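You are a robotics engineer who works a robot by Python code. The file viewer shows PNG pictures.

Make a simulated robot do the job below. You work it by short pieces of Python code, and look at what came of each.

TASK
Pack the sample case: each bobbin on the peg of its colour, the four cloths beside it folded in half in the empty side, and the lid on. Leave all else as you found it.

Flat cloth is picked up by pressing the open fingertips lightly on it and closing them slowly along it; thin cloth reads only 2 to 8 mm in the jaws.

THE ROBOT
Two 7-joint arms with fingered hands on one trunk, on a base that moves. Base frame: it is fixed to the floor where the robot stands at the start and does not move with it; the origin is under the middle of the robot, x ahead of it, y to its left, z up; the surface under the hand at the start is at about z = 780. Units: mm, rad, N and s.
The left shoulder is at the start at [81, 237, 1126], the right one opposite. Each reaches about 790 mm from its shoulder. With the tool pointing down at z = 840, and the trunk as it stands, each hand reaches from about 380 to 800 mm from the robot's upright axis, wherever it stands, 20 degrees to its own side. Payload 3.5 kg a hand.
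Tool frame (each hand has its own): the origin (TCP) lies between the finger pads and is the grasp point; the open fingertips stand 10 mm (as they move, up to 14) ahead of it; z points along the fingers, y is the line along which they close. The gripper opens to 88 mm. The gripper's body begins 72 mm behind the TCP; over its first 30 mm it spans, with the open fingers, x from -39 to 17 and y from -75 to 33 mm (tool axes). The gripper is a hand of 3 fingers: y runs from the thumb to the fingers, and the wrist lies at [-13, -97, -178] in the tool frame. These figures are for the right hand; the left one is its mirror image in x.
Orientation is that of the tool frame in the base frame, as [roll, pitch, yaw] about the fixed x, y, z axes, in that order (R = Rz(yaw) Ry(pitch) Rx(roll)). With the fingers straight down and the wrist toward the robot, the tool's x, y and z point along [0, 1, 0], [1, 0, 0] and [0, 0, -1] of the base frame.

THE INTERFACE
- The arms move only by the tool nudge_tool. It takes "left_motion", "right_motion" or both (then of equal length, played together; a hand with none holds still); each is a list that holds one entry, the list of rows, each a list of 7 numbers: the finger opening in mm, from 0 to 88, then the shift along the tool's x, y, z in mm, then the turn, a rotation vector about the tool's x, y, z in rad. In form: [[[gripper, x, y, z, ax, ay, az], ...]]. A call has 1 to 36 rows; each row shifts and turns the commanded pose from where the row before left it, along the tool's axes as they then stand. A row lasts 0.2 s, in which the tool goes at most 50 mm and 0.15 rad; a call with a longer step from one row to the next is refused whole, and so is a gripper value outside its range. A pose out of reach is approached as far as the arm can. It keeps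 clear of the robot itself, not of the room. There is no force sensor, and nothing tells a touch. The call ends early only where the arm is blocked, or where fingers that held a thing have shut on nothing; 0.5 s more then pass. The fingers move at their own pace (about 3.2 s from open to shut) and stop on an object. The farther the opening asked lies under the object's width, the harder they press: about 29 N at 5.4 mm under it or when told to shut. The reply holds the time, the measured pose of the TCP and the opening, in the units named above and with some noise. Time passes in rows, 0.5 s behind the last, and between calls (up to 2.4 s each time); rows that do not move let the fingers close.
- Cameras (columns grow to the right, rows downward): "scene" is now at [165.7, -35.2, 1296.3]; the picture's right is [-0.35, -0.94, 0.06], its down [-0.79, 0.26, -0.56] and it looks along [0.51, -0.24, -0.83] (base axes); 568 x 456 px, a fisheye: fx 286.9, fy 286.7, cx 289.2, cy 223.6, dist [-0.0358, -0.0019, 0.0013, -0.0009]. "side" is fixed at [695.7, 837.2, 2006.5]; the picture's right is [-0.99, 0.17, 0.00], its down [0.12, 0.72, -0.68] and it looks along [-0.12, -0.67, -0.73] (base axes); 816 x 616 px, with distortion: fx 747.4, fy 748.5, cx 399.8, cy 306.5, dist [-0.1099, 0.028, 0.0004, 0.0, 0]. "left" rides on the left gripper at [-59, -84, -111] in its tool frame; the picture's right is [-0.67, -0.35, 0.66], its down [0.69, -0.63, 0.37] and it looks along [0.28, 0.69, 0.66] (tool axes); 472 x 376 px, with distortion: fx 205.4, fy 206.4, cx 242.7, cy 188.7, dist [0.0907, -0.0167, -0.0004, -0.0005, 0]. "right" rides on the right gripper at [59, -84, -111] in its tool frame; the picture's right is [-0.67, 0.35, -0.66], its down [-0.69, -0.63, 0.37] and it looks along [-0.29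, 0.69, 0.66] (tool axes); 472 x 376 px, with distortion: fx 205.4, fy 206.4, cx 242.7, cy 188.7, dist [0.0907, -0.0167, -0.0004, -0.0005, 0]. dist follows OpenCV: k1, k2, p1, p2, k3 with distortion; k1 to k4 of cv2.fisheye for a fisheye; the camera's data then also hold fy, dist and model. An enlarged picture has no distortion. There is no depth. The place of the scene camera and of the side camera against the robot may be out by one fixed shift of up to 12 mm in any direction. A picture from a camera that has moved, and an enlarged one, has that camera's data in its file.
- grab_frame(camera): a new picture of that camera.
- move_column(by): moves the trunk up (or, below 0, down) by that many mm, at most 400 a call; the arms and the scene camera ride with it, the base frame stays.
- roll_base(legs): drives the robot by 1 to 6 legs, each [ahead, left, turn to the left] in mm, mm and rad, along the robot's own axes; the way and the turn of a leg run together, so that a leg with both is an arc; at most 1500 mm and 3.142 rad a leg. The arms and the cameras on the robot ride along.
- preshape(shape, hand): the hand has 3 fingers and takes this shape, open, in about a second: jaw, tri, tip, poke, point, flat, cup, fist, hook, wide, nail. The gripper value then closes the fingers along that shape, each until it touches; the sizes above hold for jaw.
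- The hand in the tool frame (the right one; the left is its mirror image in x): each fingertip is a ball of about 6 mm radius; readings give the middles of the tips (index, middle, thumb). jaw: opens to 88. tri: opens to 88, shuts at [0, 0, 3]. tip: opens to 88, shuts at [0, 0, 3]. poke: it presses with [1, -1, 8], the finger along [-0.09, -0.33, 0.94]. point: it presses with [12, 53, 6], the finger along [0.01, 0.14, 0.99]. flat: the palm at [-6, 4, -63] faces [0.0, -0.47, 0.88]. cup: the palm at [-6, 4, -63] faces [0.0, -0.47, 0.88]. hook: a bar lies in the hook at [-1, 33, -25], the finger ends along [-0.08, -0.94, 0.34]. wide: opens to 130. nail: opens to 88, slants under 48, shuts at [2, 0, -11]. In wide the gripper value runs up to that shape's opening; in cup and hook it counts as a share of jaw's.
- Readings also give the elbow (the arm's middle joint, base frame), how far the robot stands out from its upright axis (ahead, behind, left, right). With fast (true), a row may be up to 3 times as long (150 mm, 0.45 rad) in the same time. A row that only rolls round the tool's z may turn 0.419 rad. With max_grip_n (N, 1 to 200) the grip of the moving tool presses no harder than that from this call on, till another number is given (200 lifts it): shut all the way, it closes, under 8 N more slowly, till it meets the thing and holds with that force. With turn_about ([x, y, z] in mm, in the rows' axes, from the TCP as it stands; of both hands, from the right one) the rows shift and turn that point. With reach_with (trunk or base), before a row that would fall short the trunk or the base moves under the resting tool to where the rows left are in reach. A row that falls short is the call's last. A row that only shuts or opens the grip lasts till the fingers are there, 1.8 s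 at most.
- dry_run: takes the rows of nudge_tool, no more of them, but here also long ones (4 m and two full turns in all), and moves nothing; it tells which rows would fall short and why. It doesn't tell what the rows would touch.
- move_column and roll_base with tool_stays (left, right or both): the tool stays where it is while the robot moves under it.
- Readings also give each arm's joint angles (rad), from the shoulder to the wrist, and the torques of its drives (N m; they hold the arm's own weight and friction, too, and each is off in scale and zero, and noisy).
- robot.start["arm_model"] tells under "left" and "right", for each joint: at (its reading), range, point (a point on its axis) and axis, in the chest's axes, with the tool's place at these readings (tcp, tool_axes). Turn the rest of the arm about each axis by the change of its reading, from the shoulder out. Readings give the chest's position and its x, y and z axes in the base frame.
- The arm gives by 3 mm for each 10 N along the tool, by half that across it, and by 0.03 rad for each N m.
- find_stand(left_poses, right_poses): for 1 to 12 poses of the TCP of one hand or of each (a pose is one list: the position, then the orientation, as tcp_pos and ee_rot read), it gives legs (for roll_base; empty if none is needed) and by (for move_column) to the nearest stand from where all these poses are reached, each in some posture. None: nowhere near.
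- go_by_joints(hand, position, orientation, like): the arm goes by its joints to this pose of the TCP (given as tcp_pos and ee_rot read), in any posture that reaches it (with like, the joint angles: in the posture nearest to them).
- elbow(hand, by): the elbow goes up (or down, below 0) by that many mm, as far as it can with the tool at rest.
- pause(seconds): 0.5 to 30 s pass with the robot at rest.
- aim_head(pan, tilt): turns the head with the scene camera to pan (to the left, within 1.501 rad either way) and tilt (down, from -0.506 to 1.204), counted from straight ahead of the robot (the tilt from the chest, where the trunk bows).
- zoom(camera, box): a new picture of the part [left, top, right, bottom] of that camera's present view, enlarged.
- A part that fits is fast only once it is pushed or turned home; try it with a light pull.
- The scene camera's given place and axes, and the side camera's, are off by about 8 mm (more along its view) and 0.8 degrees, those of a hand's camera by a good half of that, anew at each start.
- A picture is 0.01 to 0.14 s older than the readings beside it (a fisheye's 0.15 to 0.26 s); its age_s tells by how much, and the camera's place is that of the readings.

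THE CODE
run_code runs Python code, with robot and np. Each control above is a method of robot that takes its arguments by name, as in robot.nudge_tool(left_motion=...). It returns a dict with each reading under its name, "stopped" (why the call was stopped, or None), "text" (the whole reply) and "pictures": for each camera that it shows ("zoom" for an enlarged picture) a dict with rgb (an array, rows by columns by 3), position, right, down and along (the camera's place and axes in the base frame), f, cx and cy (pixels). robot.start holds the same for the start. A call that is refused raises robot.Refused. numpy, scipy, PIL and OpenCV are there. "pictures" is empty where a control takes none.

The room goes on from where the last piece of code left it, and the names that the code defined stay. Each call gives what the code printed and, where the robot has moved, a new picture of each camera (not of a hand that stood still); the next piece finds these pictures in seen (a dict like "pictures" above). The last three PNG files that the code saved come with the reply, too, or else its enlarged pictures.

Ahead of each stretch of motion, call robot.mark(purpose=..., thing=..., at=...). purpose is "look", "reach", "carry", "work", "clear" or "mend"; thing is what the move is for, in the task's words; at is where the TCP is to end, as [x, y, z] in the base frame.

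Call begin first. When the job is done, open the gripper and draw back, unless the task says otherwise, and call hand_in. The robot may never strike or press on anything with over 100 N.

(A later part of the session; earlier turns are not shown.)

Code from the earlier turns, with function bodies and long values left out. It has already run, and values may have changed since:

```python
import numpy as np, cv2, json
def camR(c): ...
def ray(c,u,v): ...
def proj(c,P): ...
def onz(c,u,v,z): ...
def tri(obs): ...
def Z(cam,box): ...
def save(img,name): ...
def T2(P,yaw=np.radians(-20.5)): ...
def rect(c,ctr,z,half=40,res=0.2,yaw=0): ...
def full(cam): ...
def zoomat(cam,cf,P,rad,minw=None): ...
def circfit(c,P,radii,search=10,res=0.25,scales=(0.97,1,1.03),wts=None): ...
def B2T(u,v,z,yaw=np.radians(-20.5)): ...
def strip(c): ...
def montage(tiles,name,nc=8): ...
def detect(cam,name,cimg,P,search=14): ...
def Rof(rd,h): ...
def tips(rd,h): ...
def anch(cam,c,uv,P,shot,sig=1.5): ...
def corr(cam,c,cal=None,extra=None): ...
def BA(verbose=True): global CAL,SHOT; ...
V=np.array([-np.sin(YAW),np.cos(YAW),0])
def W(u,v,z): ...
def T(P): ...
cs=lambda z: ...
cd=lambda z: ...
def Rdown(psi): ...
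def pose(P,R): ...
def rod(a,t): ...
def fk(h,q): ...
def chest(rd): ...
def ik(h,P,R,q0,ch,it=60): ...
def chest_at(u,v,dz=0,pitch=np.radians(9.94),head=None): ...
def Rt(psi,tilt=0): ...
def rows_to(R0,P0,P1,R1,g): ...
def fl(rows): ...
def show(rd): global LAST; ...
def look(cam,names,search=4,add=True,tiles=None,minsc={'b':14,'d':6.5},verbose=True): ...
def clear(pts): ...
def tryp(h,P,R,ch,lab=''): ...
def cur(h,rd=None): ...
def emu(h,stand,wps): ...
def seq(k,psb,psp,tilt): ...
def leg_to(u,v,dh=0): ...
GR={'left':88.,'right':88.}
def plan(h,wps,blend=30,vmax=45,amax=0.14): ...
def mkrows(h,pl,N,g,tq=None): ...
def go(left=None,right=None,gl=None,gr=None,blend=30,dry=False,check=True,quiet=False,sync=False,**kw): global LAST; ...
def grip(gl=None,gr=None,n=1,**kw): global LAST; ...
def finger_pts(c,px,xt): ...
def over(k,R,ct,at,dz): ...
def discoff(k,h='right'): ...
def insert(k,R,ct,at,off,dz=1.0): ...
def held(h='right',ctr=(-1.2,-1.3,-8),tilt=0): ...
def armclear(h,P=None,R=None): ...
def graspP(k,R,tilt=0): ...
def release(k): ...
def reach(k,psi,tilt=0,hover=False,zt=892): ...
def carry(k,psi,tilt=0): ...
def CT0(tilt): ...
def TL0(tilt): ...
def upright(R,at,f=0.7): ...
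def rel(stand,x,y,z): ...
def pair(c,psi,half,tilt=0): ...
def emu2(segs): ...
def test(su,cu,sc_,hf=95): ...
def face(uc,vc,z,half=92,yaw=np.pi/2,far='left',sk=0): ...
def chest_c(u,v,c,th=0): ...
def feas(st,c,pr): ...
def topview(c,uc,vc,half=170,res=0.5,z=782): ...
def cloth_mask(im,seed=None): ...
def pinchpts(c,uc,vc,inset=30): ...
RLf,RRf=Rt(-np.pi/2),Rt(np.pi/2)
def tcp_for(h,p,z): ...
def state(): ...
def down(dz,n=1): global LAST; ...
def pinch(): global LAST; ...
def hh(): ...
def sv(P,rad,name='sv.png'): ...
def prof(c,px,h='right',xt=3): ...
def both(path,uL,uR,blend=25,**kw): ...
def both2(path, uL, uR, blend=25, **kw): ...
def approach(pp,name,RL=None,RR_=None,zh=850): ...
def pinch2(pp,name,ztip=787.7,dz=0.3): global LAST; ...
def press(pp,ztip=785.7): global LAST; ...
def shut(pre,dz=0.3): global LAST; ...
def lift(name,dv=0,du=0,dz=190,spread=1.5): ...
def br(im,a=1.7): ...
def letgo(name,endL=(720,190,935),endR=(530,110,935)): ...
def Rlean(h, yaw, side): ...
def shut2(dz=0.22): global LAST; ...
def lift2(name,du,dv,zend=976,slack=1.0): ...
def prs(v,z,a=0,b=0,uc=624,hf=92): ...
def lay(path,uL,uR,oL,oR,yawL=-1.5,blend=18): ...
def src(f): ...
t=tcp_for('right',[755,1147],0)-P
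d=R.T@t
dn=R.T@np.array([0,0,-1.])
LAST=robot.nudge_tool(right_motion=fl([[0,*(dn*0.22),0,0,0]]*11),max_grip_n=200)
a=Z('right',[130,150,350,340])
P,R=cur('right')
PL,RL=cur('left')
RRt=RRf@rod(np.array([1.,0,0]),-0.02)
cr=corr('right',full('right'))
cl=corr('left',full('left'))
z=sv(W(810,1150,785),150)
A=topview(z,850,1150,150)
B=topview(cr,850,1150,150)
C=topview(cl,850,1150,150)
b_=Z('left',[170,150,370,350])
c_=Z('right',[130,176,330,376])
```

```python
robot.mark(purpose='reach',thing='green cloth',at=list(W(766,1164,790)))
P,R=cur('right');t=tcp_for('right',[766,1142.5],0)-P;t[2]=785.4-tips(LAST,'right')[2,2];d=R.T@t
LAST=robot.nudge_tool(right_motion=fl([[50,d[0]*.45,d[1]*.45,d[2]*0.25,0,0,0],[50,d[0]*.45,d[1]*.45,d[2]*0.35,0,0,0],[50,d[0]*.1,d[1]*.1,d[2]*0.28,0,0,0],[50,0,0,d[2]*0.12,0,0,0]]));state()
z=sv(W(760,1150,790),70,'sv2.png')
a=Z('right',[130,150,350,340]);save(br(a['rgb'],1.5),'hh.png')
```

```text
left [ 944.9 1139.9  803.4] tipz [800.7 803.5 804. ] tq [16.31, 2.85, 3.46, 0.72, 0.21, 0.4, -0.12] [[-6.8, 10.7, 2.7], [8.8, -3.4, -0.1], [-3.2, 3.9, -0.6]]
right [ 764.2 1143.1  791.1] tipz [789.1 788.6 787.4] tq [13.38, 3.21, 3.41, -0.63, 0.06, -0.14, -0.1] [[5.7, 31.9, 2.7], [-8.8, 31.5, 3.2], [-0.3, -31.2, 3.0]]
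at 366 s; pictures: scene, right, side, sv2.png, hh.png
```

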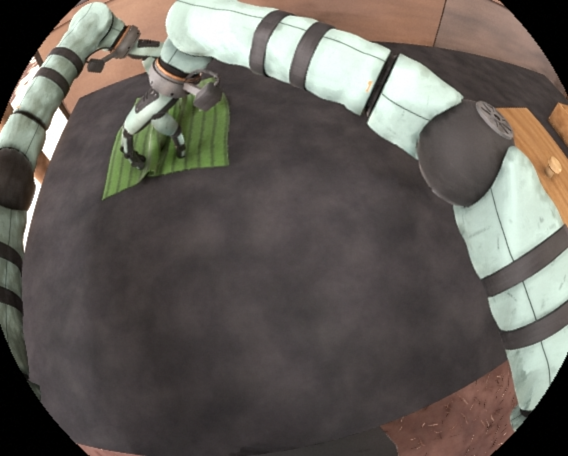

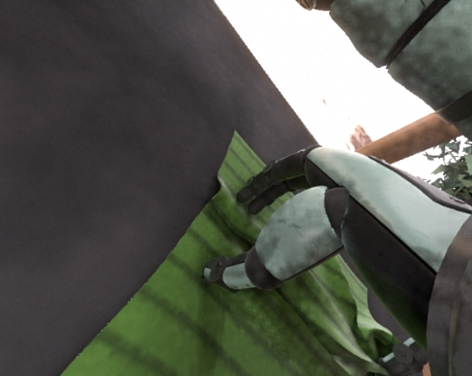

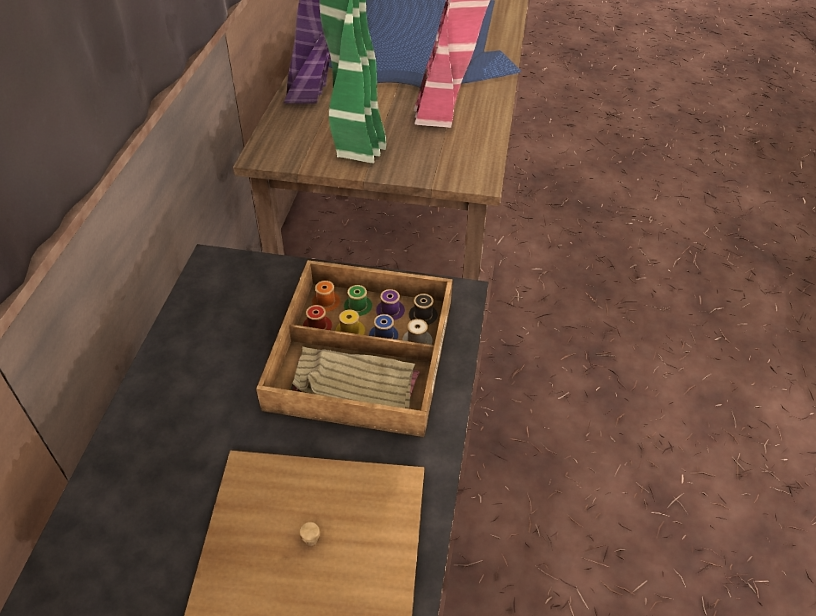

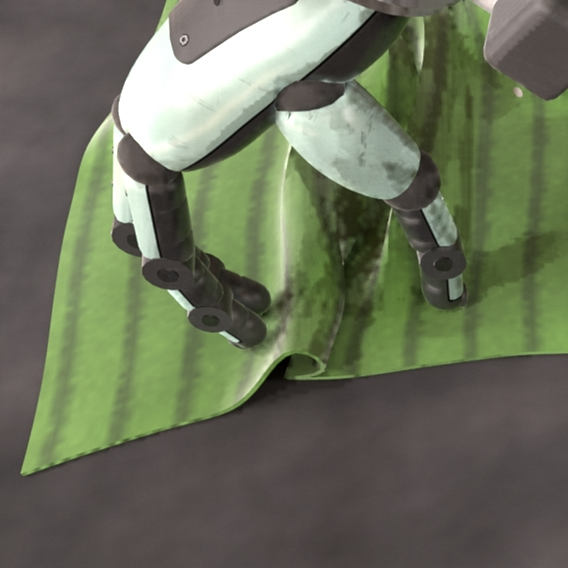

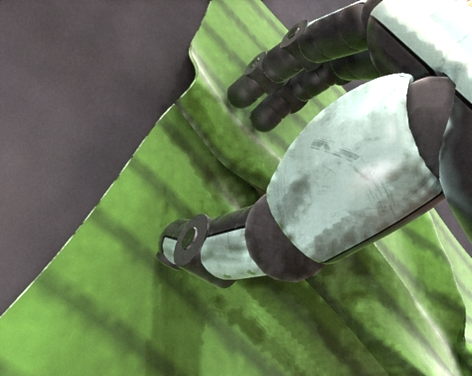

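```python
R=cur('right')[1];dn=R.T@np.array([0,0,-1.]);lv=R.T@V
LAST=robot.nudge_tool(right_motion=fl([[0,*(dn*0.25+lv*2.4),0,0,0]]*9+[[0,*(dn*0.02),0,0,0]]*2),max_grip_n=200);GR['right']=0
print(LAST['clock'],LAST['stopped'],LAST['left_grip_width'],LAST['right_grip_width']);state()
z=sv(W(760,1160,790),70,'sv2.png')
a=Z('right',[130,150,350,340]);cr=corr('right',full('right'));z=sv(W(810,1150,785),150)
save(np.hstack([br(a['rgb'],1.5),cv2.resize(br(topview(z,850,1150,150),1.2),(a['rgb'].shape[0],)*2)]),'hh.png')
```

```text
368.4 None 0.0 12.2
left [ 944.6 1138.2  803.2] tipz [800.5 802.6 803.8] tq [16.21, 3.42, 3.43, 0.04, 0.22, 0.34, -0.07] [[-6.8, 10.7, 2.7], [8.6, -4.9, 0.6], [-3.2, 3.9, -0.6]]
right [ 764.  1161.7  789.8] tipz [792.6 791.2 787.8] tq [12.28, 1.29, 3.02, -0.06, 0.14, 0.5, -0.11] [[3.9, -6.0, -2.9], [-8.6, -6.3, -1.5], [0.1, -19.5, 1.7]]
at 369 s; pictures: scene, right, side, sv2.png, sv.png, hh.png
```

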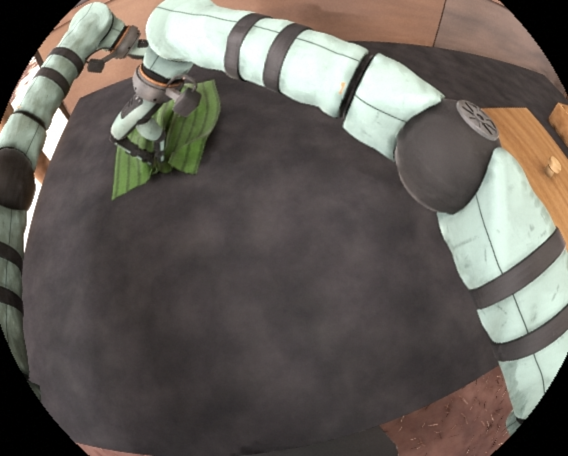

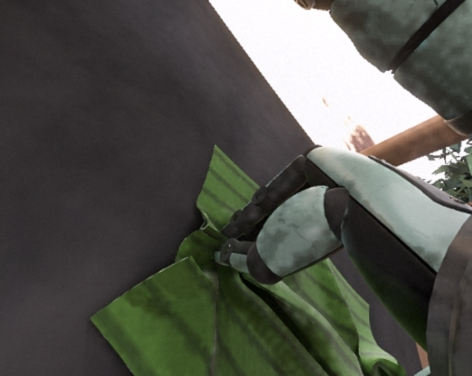

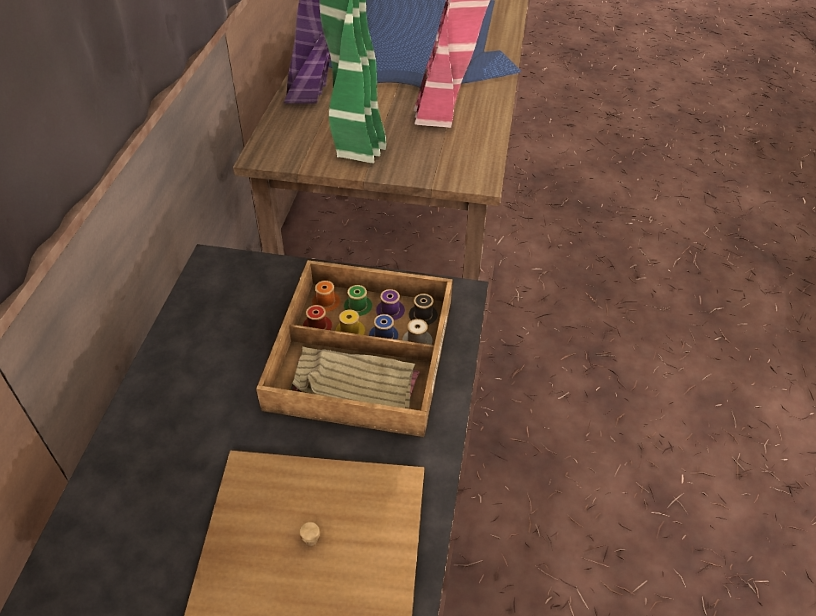

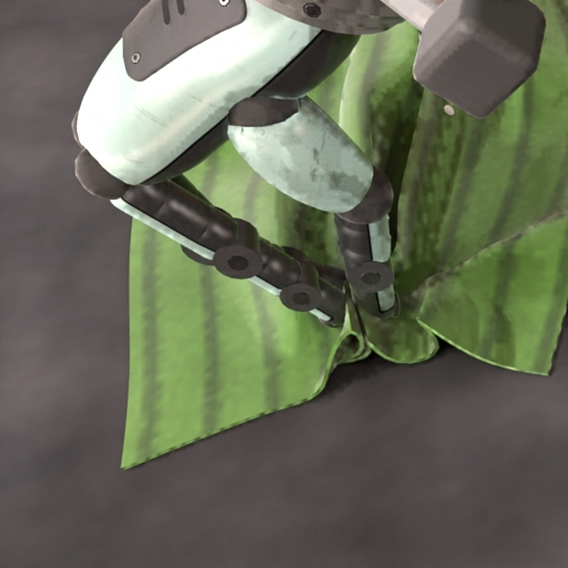

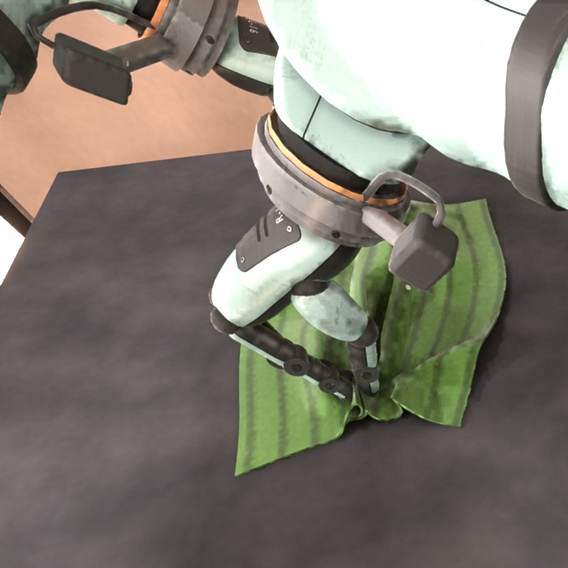

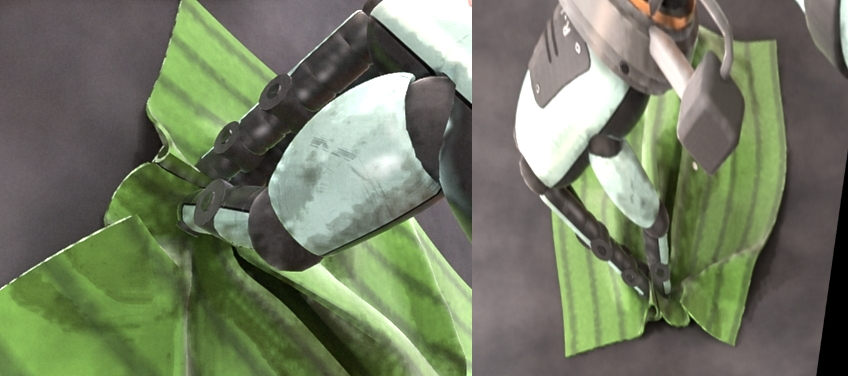

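```python
z=lift2('green cloth',-95,-50,976,slack=-2.0)
```

```text
t 373.0 stopped: None
  left T [ 852.3 1089.8  978.7] g 0.0 elbow [ 648. 1335. 1006.] q [2.22, 0.99, -0.93, 1.01, 2.52, -1.95, 0.13]
  right T [ 667.8 1112.8  974.8] g 0.0 elbow [ 545.  786. 1032.] q [2.41, 0.55, -1.04, 1.28, 2.59, -1.63, 0.11]
  base [ 144.4 1088.2] -0.212 trunk [-19.0, 435.0]
   ["left joints allow a turn about the tool's z of: [0.524, -2.618]", "right joints allow a turn about the tool's z of: [2.094, -0.524]"]
  err left [ 0.7  1.5 -0.3] [0. 0. 0.] rows 14
  err right [ 0.8  1.2 -3.2] [5. 0. 0.] rows 14
left [ 852.3 1089.8  978.7] tipz [976.  978.1 979.3] tq [14.82, 1.76, 4.16, -0.34, 0.01, 0.46, -0.09] [[-6.8, 10.7, 2.7], [8.6, -4.9, 0.6], [-3.2, 3.9, -0.6]]
right [ 667.8 1112.8  974.8] tipz [974.9 974.8 972.7] tq [13.34, 3.7, 5.3, -1.74, 0.29, 0.25, -0.01] [[3.8, -7.6, -0.3], [-9.6, -8.3, -0.2], [-0.1, -19.7, 1.7]]
at 376 s; pictures: scene, right, left, side, sv.png, hh.png
```

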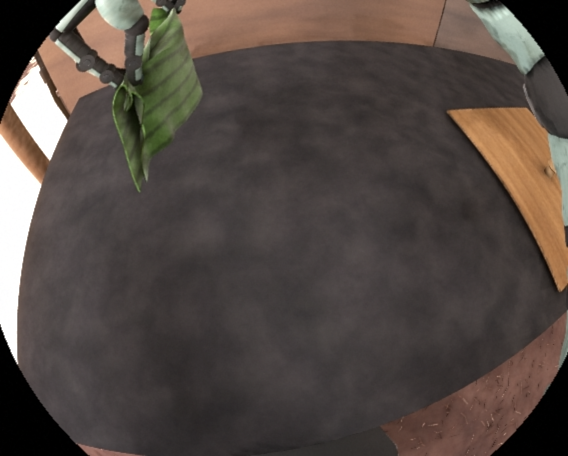

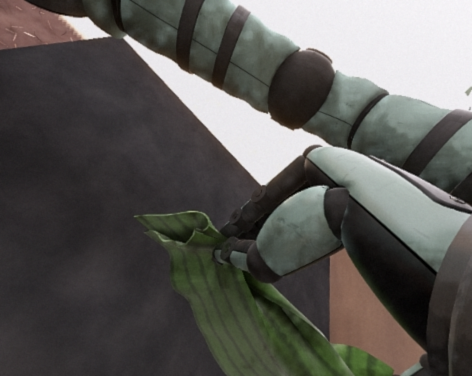

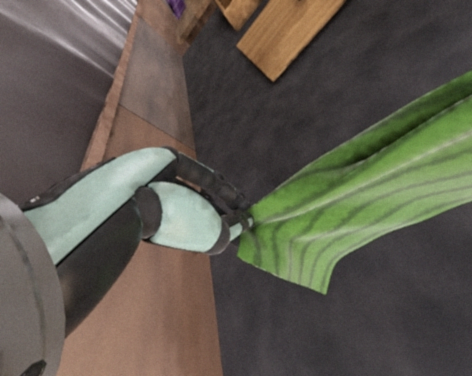

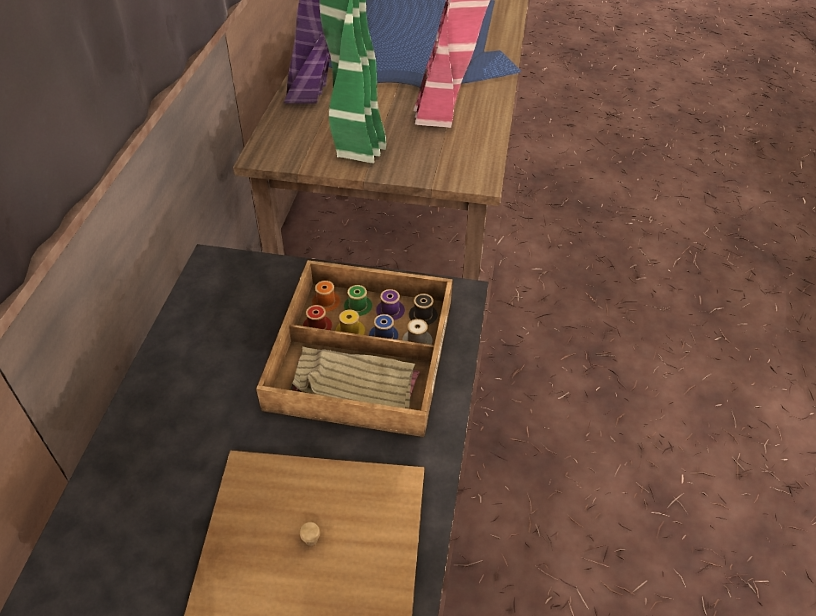

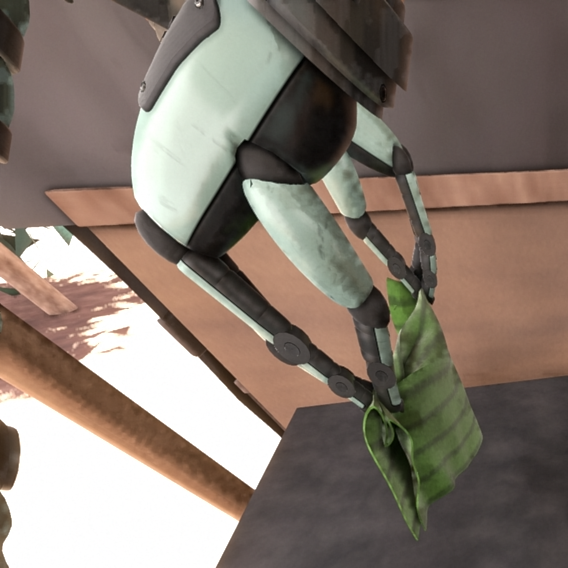

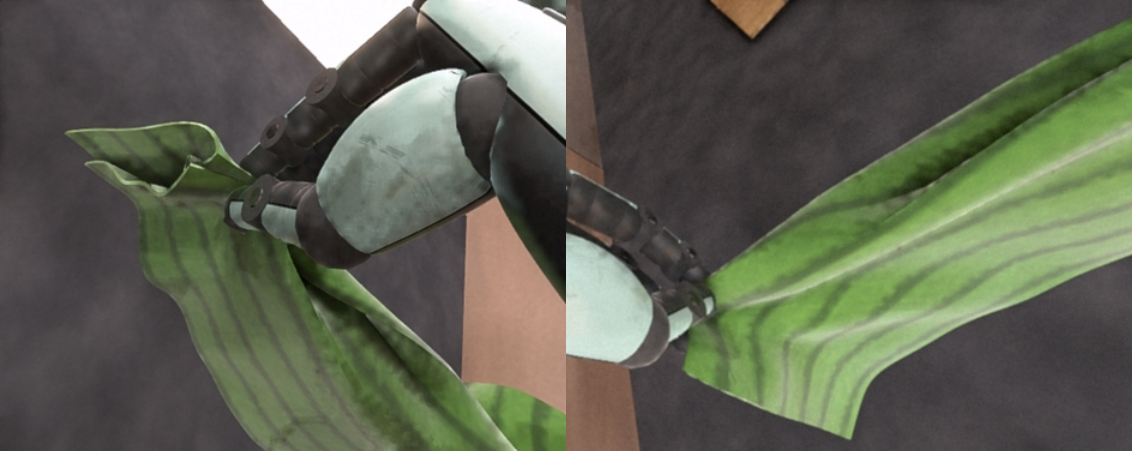

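```python
zs=sv(W(700,1120,915),75,'sv2.png')
zr=zoomat('right',corr('right',full('right')),W(655,1125,930),55);save(br(zr['rgb'],1.6),'zr.png')
zl=corr('left',full('left'));zl2=Z('left',[225,60,472,310]);save(br(zl2['rgb'],1.2),'zl.png')
print(zr['rgb'].shape,zs['rgb'].shape)
```

```text
(376, 472, 3) (568, 568, 3)
at 382 s; pictures: sv2.png, zr.png, zl.png
```

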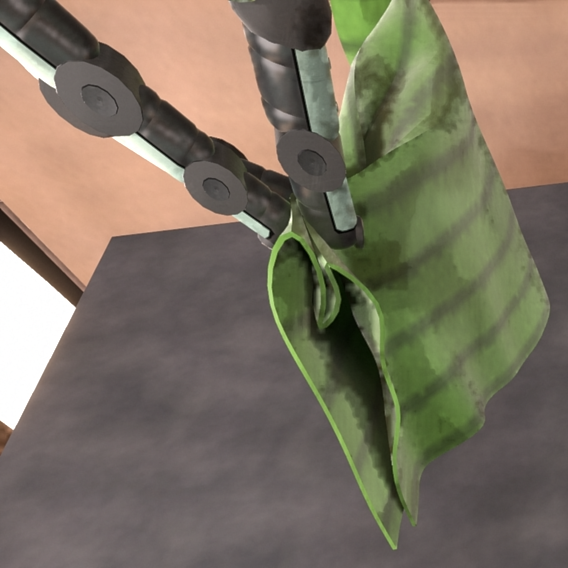

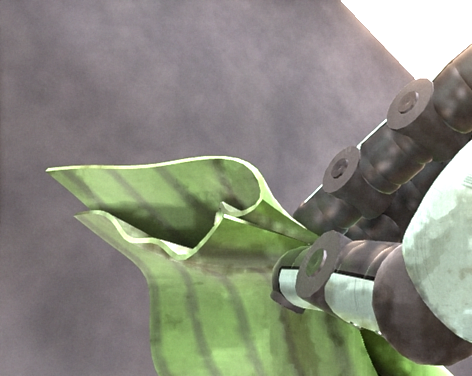

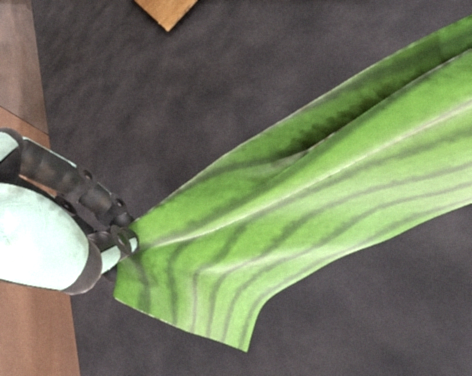

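```python
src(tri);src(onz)
print('nearL',tri([(zs,395,548),(zr,47,169)]));print('nearR',tri([(zs,415,526),(zr,75,215)]))
print('crestL',tri([(zs,290,233),(zr,258,172)]));print('crestR',tri([(zs,330,265),(zr,222,205)]))
pinL=cur('left')[0]+cur('left')[1]@np.array([0,3,2.]);pinR=cur('right')[0]+cur('right')[1]@np.array([-2,-13.5,1.])
print(T(pinL),T(pinR),np.linalg.norm(pinL-pinR))
def onsph(c,u,v,C,r):
    p0=onz(c,u,v,900);p1=onz(c,u,v,800);return p0,p1
for nm,c,u,v in(('farL',zl,326,293),('farR',zs,549,312)):
    print(nm,[(zz,T(onz(c,u,v,zz)).round(0) if np.abs(onz(c,u,v,zz)).max()<5000 else None,round(float(np.linalg.norm(onz(c,u,v,zz)-pinL)))) for zz in(845,855,865,875)])
```

```text
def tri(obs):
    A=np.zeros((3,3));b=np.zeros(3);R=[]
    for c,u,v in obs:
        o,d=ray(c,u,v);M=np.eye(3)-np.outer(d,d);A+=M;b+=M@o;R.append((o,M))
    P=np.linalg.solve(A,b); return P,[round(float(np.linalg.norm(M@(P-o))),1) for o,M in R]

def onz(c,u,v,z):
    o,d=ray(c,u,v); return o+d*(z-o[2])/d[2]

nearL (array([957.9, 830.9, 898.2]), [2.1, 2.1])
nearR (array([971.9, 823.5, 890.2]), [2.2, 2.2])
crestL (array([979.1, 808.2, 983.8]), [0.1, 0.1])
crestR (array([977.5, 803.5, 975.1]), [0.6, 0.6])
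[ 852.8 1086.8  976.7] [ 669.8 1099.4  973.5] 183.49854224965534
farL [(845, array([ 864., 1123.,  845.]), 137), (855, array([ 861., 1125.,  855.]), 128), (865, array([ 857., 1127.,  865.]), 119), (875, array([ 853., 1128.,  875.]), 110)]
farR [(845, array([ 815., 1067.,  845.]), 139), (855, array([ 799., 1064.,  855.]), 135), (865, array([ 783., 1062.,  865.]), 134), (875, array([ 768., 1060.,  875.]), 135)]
at 382 s; pictures: none, as the robot has not moved
```

```python
def gp(v,z,a,b,k,yl=-1.6,uL=716,uR=532):
    # v,z of the left pinch; k: 0 hanging (right lower), 1 lying (right nearer the hem)
    RL=Rt(yl,a);RR_=Rt(np.pi/2,-b)
    PL=W(uL,v,z)-RL@np.array([0,3,0.]);PR=W(uR+2,v+27*np.sin(k*np.pi/2),z-27*np.cos(k*np.pi/2)-2*k)-RR_@np.array([-2,-13.5,0.])
    return (PL,RL),(PR,RR_)
pathG=[(262,972,0,0,0),(262,918,0,0,0),(170,900,0,0,0.5),(100,832,.15,.05,0.85),(75,820,.2,.1,1)]
for st in[(14,235,-0.2),(28,235,-0.2),(40,235,-0.2)]:
    print(st,[feas(st,-180,gp(*p)) for p in pathG])
    print(emu2([(st,gp(*p)) for p in pathG]))
```

```text
(14, 235, -0.2) [['q4=0.88', 'q4=1.33'], ['q4=1.07', 'q4=1.45'], ['q4=0.95', 'q4=1.61'], ['q4=0.99', 'q4=1.75'], ['q4=0.95', 'q4=1.76']]
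['every row is in reach']
(28, 235, -0.2) [['q4=1.00', 'q4=1.40'], ['q4=1.17', 'q4=1.52'], ['q4=1.06', 'q4=1.68'], ['q4=1.09', 'q4=1.81'], ['q4=1.05', 'q4=1.83']]
['every row is in reach']
(40, 235, -0.2) [['q4=1.09', 'q4=1.46'], ['q4=1.24', 'q4=1.57'], ['q4=1.15', 'q4=1.73'], ['q4=1.17', 'q4=1.87'], ['q4=1.14', 'q4=1.88']]
['every row is in reach']
at 386 s; pictures: scene, side
```

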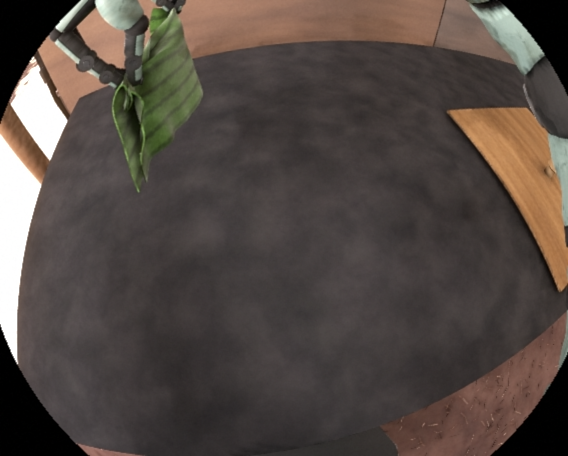

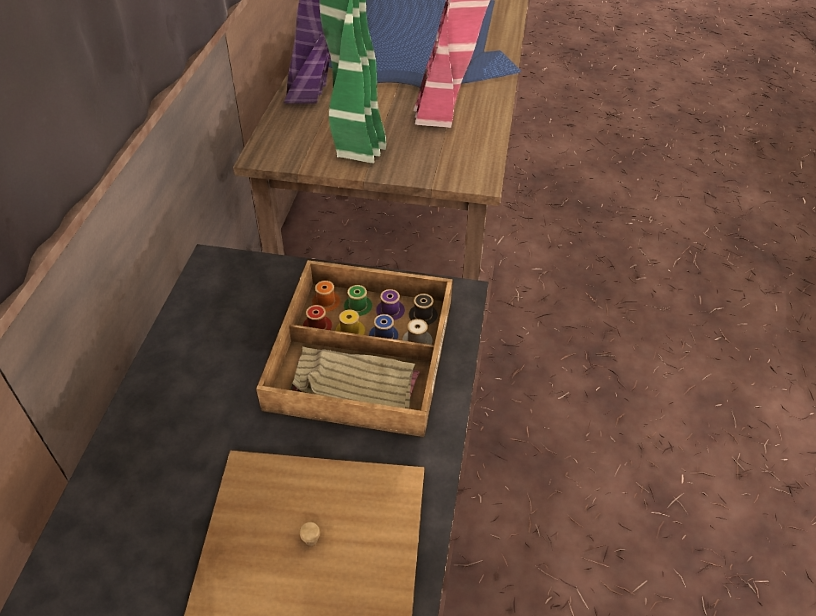

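```python
robot.mark(purpose='carry',thing='green cloth',at=list(gp(*pathG[-1])[0][0]))
r=robot.roll_base(legs=[leg_to(16,237,-0.2)]);show(r);LAST=r
l,r_=gp(262,966,0,0,0)
go(left=[(*l,10)],right=[(*r_,10)],sync=True)
state()
zs=sv(W(600,262,900),130,'sv2.png')
K=zoomat('side',corr('side',full('side')),W(625,262,900),190);save(br(K['rgb'],1.3),'k1.png')
a=Z('right',[100,170,380,376]);b_=Z('left',[200,60,472,330])
save(np.hstack([br(a['rgb'],1.4),br(b_['rgb'],1.2)]),'hh.png')
```

```text
t 391.1 stopped: None
  left T [722.9 246.8 978.5] g 0.0 elbow [ 516.  489. 1006.] q [2.22, 0.99, -0.93, 1.01, 2.52, -1.94, 0.13]
  right T [538.3 267.5 974.8] g 0.0 elbow [ 420.  -61. 1032.] q [2.41, 0.55, -1.04, 1.28, 2.59, -1.63, 0.11]
  base [ 13.5 238.3] -0.202 trunk [-19.0, 435.0]
t 393.2 stopped: None
  left T [716.2 265.2 966. ] g 0.0 elbow [519. 491. 997.] q [2.18, 0.99, -0.89, 0.96, 2.68, -2.1, -0.02]
  right T [531.5 275.  938.9] g 0.0 elbow [ 425.  -65. 1016.] q [2.35, 0.55, -1.06, 1.38, 2.5, -1.56, 0.13]
  base [ 13.6 238.5] -0.202 trunk [-19.0, 435.0]
   ["left joints allow a turn about the tool's z of: [0.175, -2.793]", "right joints allow a turn about the tool's z of: [1.92, -0.698]"]
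  err left [0.1 0.2 0. ] [2. 1. 0.] rows 5
  err right [-0.5 -0.5 -0.1] [5. 3. 3.] rows 5
left [716.2 265.2 966. ] tipz [963.3 965.4 966.6] tq [14.76, 1.59, 3.87, 0.06, 0.12, 0.41, -0.11] [[-6.8, 10.7, 2.7], [8.6, -4.9, 0.6], [-3.2, 3.9, -0.6]]
right [531.5 275.  938.9] tipz [939.2 939.  937.1] tq [13.09, 4.34, 5.6, -1.39, 0.3, 0.28, 0.02] [[3.8, -7.6, -0.3], [-9.6, -8.3, -0.2], [-0.1, -19.7, 1.7]]
at 397 s; pictures: scene, right, left, side, sv2.png, k1.png, hh.png
```

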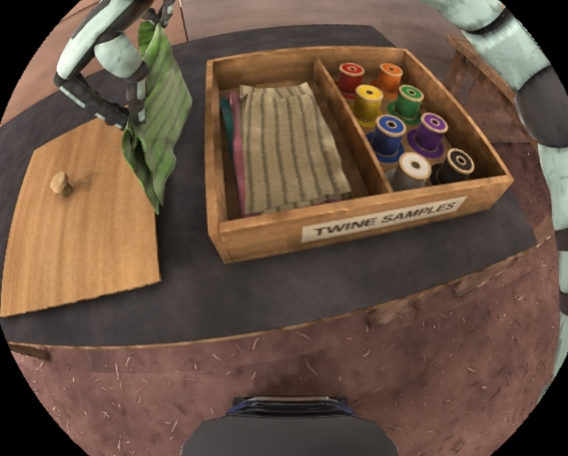

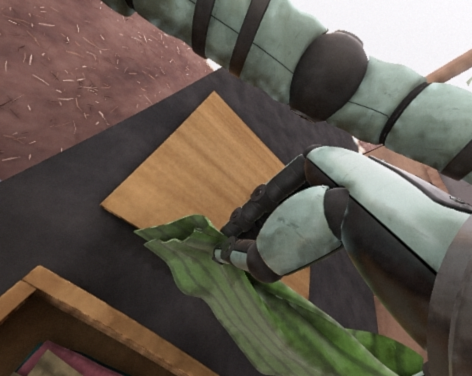

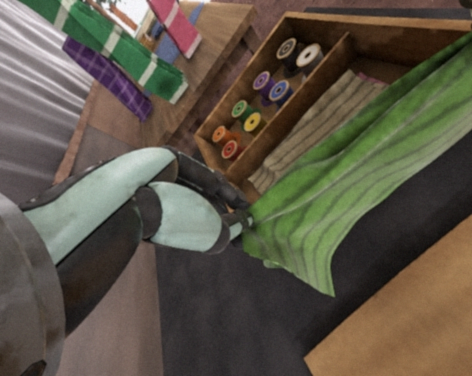

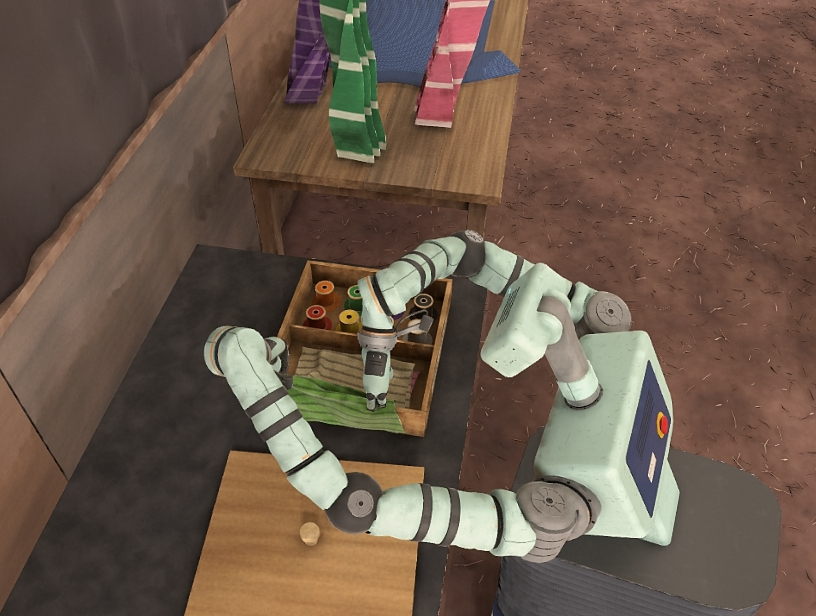

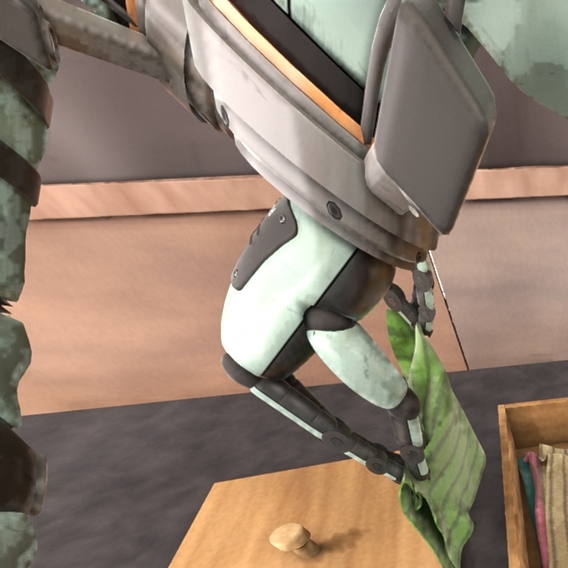

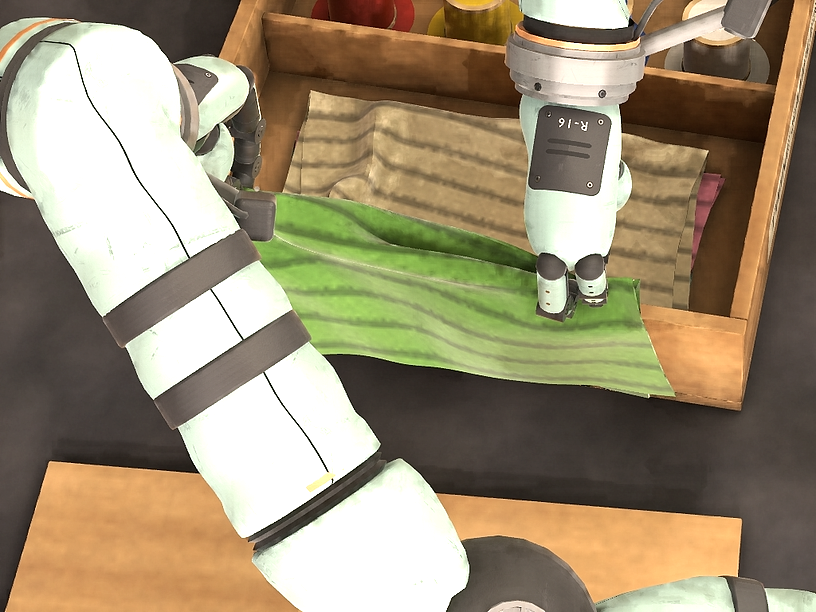

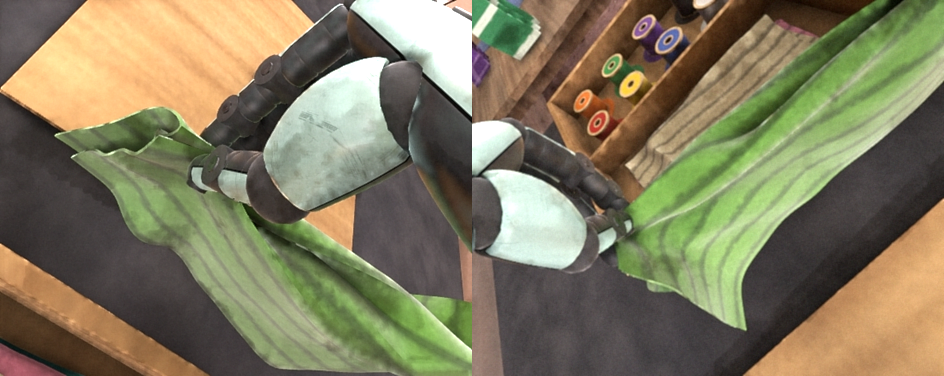

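```python
cr=corr('right',full('right'));cs=corr('scene',full('scene'));cl=corr('left',full('left'))
for nm,o in(('nearL',[(K,676,396),(cr,134,231)]),('nearR',[(K,645,396),(cr,144,245)]),('crest',[(K,640,279),(cr,205,217)])):
    p,e=tri(o);print(nm,T(p).round(0),e)
pinL=cur('left')[0]+cur('left')[1]@np.array([0,3,2.])
for nm,c,u,v in(('farL',cl,333,296),):
    print(nm,[(T(onz(c,u,v,zz)).round(0),round(float(np.linalg.norm(onz(c,u,v,zz)-pinL)))) for zz in(835,845,855)])
```

```text
nearL [490. 268. 844.] [2.9, 2.9]
nearR [506. 266. 836.] [3.3, 3.3]
crest [510. 266. 938.] [2.1, 2.1]
farL [(array([730., 302., 835.]), 136), (array([727., 304., 845.]), 127), (array([724., 306., 855.]), 118)]
at 402 s; pictures: none, as the robot has not moved
```

```python
pathG=[(262,918,0,0,0,18),(170,900,0,0,0.5,16),(100,833,.15,.05,0.85,13),(74,821,.2,.1,1,10)]
W2=[(gp(*p[:5],uL=720,uR=536),p[5]) for p in pathG]
go(left=[(*w[0],s) for w,s in W2],right=[(*w[1],s) for w,s in W2],sync=True,blend=18)
state()
zs=sv(W(610,120,815),150,'sv2.png')
K=zoomat('side',corr('side',full('side')),W(625,120,810),190);save(br(K['rgb'],1.3),'k1.png')
save(np.hstack([br(full('left')['rgb'],1.4),br(full('right')['rgb'],1.4)]),'hh.png')
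```

```text
t 410.2 stopped: None
  left T [720.1  75.9 820.2] g 0.0 elbow [538. 405. 899.] q [1.92, 0.62, -0.83, 0.97, 2.21, -1.46, -0.3]
  right T [537.  114.1 818.1] g 0.0 elbow [ 391. -198.  945.] q [2.01, 0.95, -1.08, 1.77, 2.41, -1.54, -0.02]
  base [ 13.6 238.5] -0.202 trunk [-19.0, 435.0]
   ["left joints allow a turn about the tool's z of: [0.349, -2.618]", "right joints allow a turn about the tool's z of: [2.793, -0.698]"]
  err left [ 0.  -1.  -0.2] [-1. -5. -3.] rows 20
  err right [ 1.  -0.4  0.4] [-2. -1. -5.] rows 20
left [720.1  75.9 820.2] tipz [819.6 819.8 821.5] tq [16.97, 2.44, 4.7, 0.46, 0.14, 0.42, -0.1] [[-6.8, 10.7, 2.7], [8.6, -7.7, -1.1], [-3.2, 3.9, -0.6]]
right [537.  114.1 818.1] tipz [819.2 819.2 818.4] tq [12.44, 2.95, 5.77, -1.04, 0.26, 0.2, -0.01] [[3.8, -7.6, -0.3], [-9.6, -8.3, -0.2], [-0.1, -19.7, 1.7]]
at 410 s; pictures: scene, right, left, side, sv2.png, k1.png, hh.png
```

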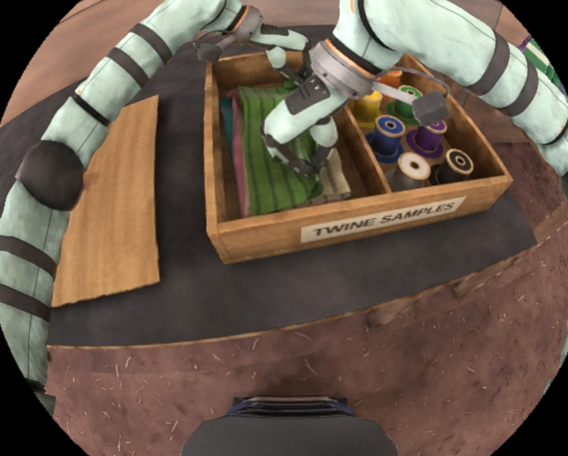

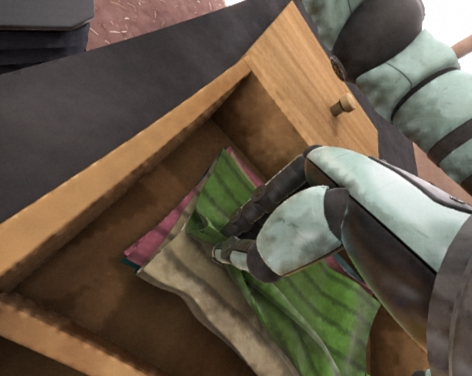

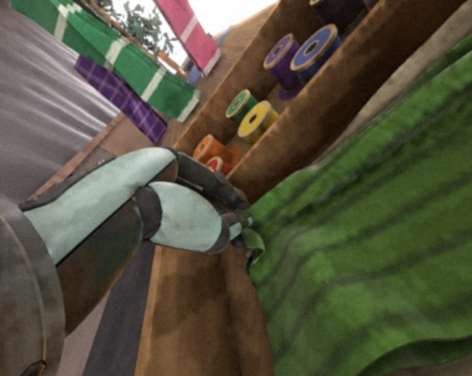

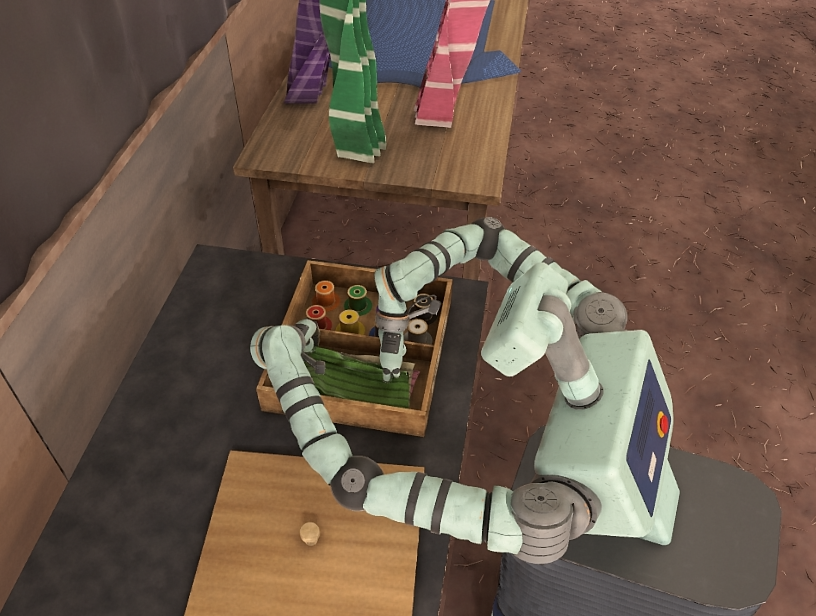

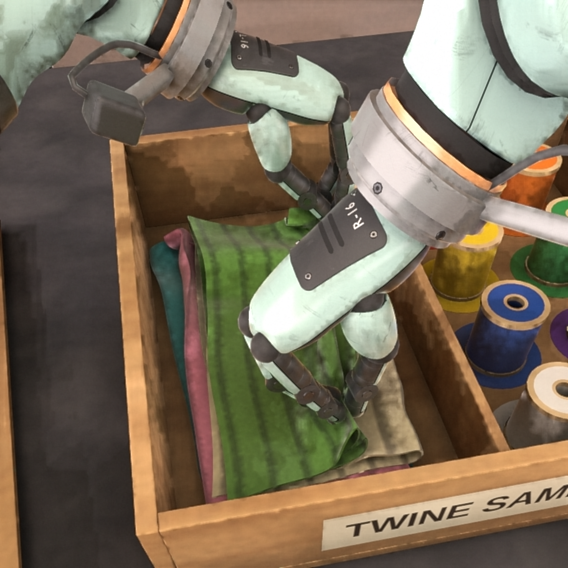

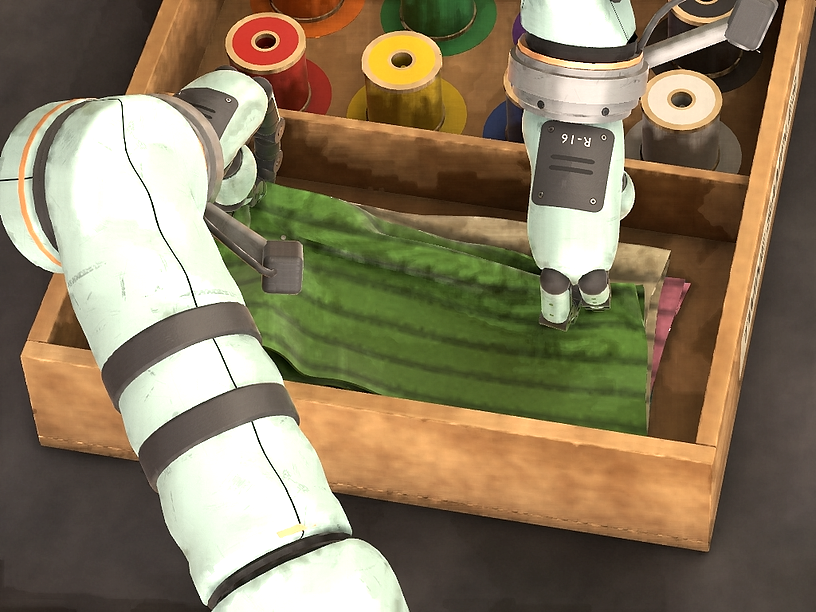

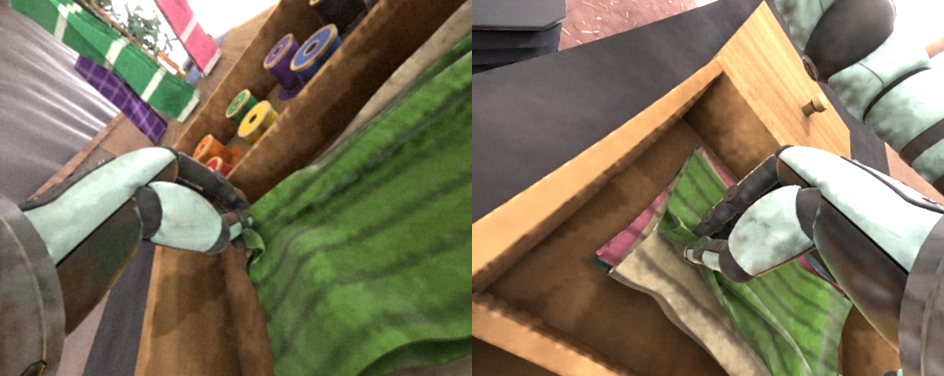

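```python
robot.mark(purpose='clear',thing='green cloth',at=list(W(705,180,925)))
grip(gl=22,gr=36)
PL,RL=cur('left');PR,RR_=cur('right')
go(left=[(PL+W(0,-2,35),RL,12),(W(718,110,895),Rt(-1.5,0.1),30),(W(705,180,925),Rt(-1.25,0),35)],
   right=[(PR+W(0,0,35),RR_,12),(W(535,100,895),RRf,30),(W(530,30,930),RRf,35)],gl=lambda s:22 if s<1.5 else 50,gr=36,sync=True)
zs=sv(W(623,120,800),170)
K=zoomat('side',corr('side',full('side')),W(625,120,810),190);save(br(K['rgb'],1.3),'k1.png')
save(np.hstack([br(full('left')['rgb'],1.4),br(full('right')['rgb'],1.4)]),'hh.png')
```

```text
grip t 411.5 None [('left', 23.8, [720.1, 75.7, 820.2]), ('right', 35.0, [536.9, 114.0, 818.0])]
t 413.6 stopped: None
  left T [705.3 180.9 924.5] g 48.3 elbow [525. 484. 979.] q [2.12, 0.96, -0.96, 1.27, 2.26, -1.66, 0.31]
  right T [529.8  29.7 930.4] g 35.3 elbow [ 345. -240.  986.] q [2.1, 1.17, -0.95, 1.64, 2.81, -1.8, -0.09]
  base [ 13.5 238.5] -0.202 trunk [-19.0, 435.0]
   ["left joints allow a turn about the tool's z of: [0.873, -2.443]", "right joints allow a turn about the tool's z of: [2.793, 0.0]"]
  err left [ 0.3  0.9 -0.5] [-2.  2.  4.] rows 8
  err right [-0.2 -0.3  0.4] [ 2. -6.  3.] rows 8
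at 414 s; pictures: scene, right, left, side, sv.png, k1.png, hh.png
```

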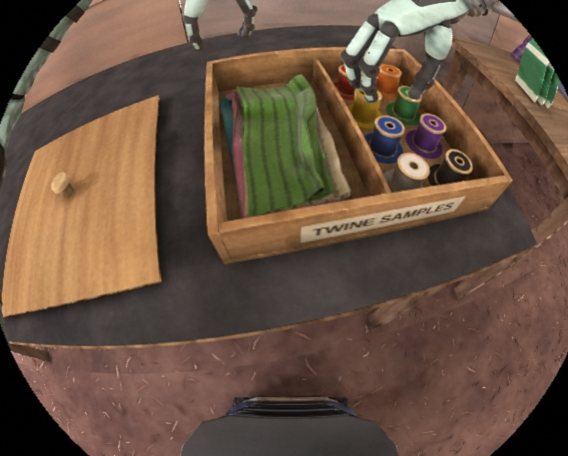

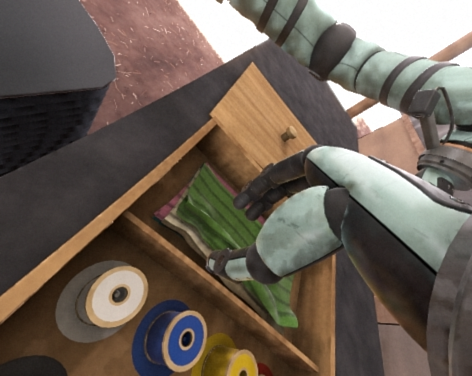

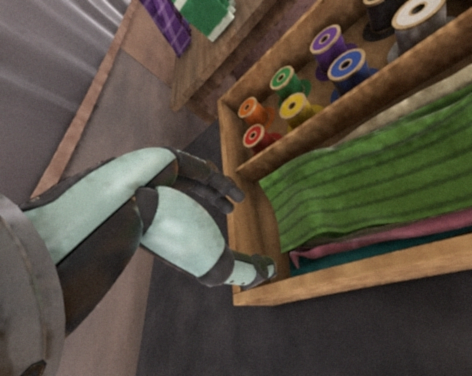

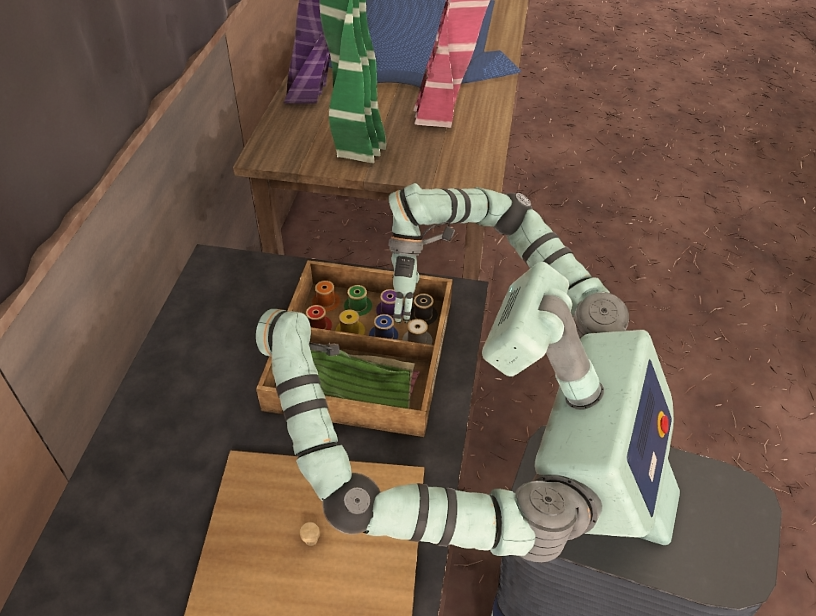

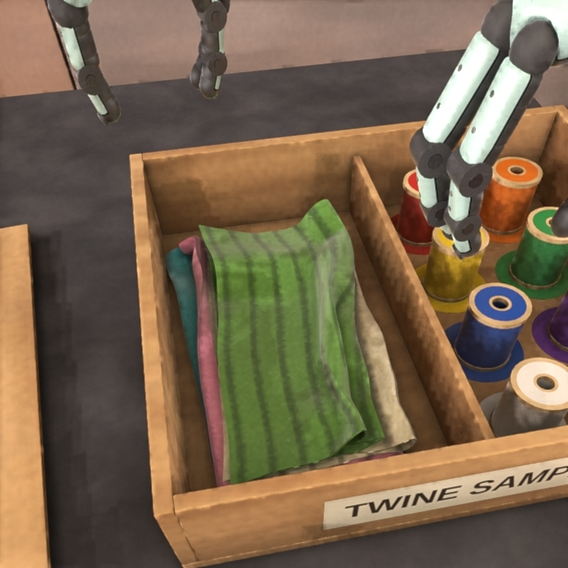

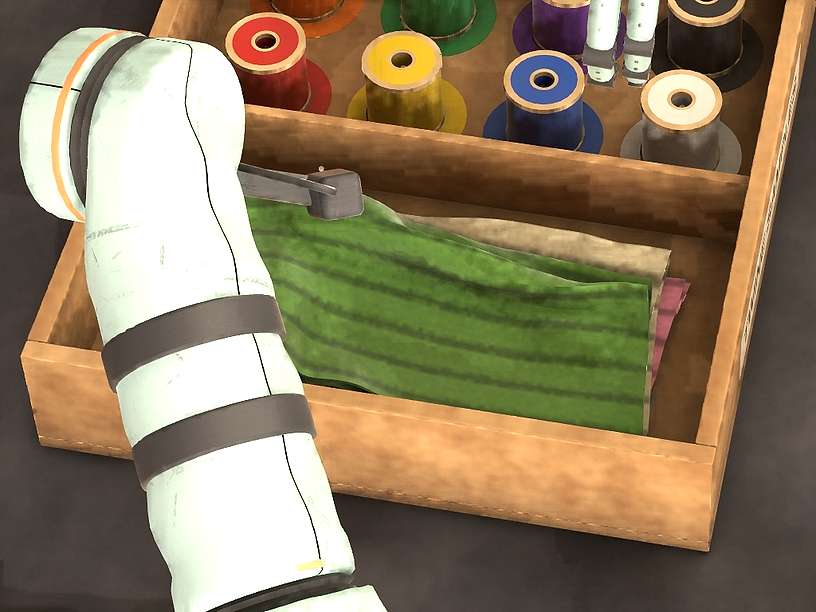

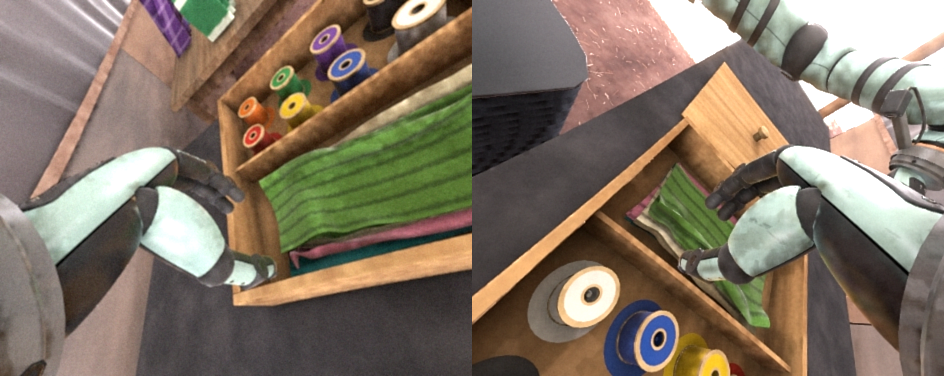

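```python
z1=sv(W(515,110,808),55,'sv2.png')
cr=corr('right',full('right'));cl=corr('left',full('left'))
a=zoomat('right',cr,W(540,105,808),70);b=zoomat('left',cl,W(710,130,812),75);c=zoomat('right',cr,W(710,110,812),80)
save(np.hstack([br(a['rgb'],1.6),br(b['rgb'],1.6),br(c['rgb'],1.6)]),'hh.png')
save(np.hstack([br(topview(zs,625,120,150,0.5,812),1.2),br(topview(cl,625,120,150,0.5,812),1.5),br(topview(cr,625,120,150,0.5,812),1.5)]),'top2.png')
```

```text
at 414 s; pictures: sv2.png, hh.png, top2.png
```

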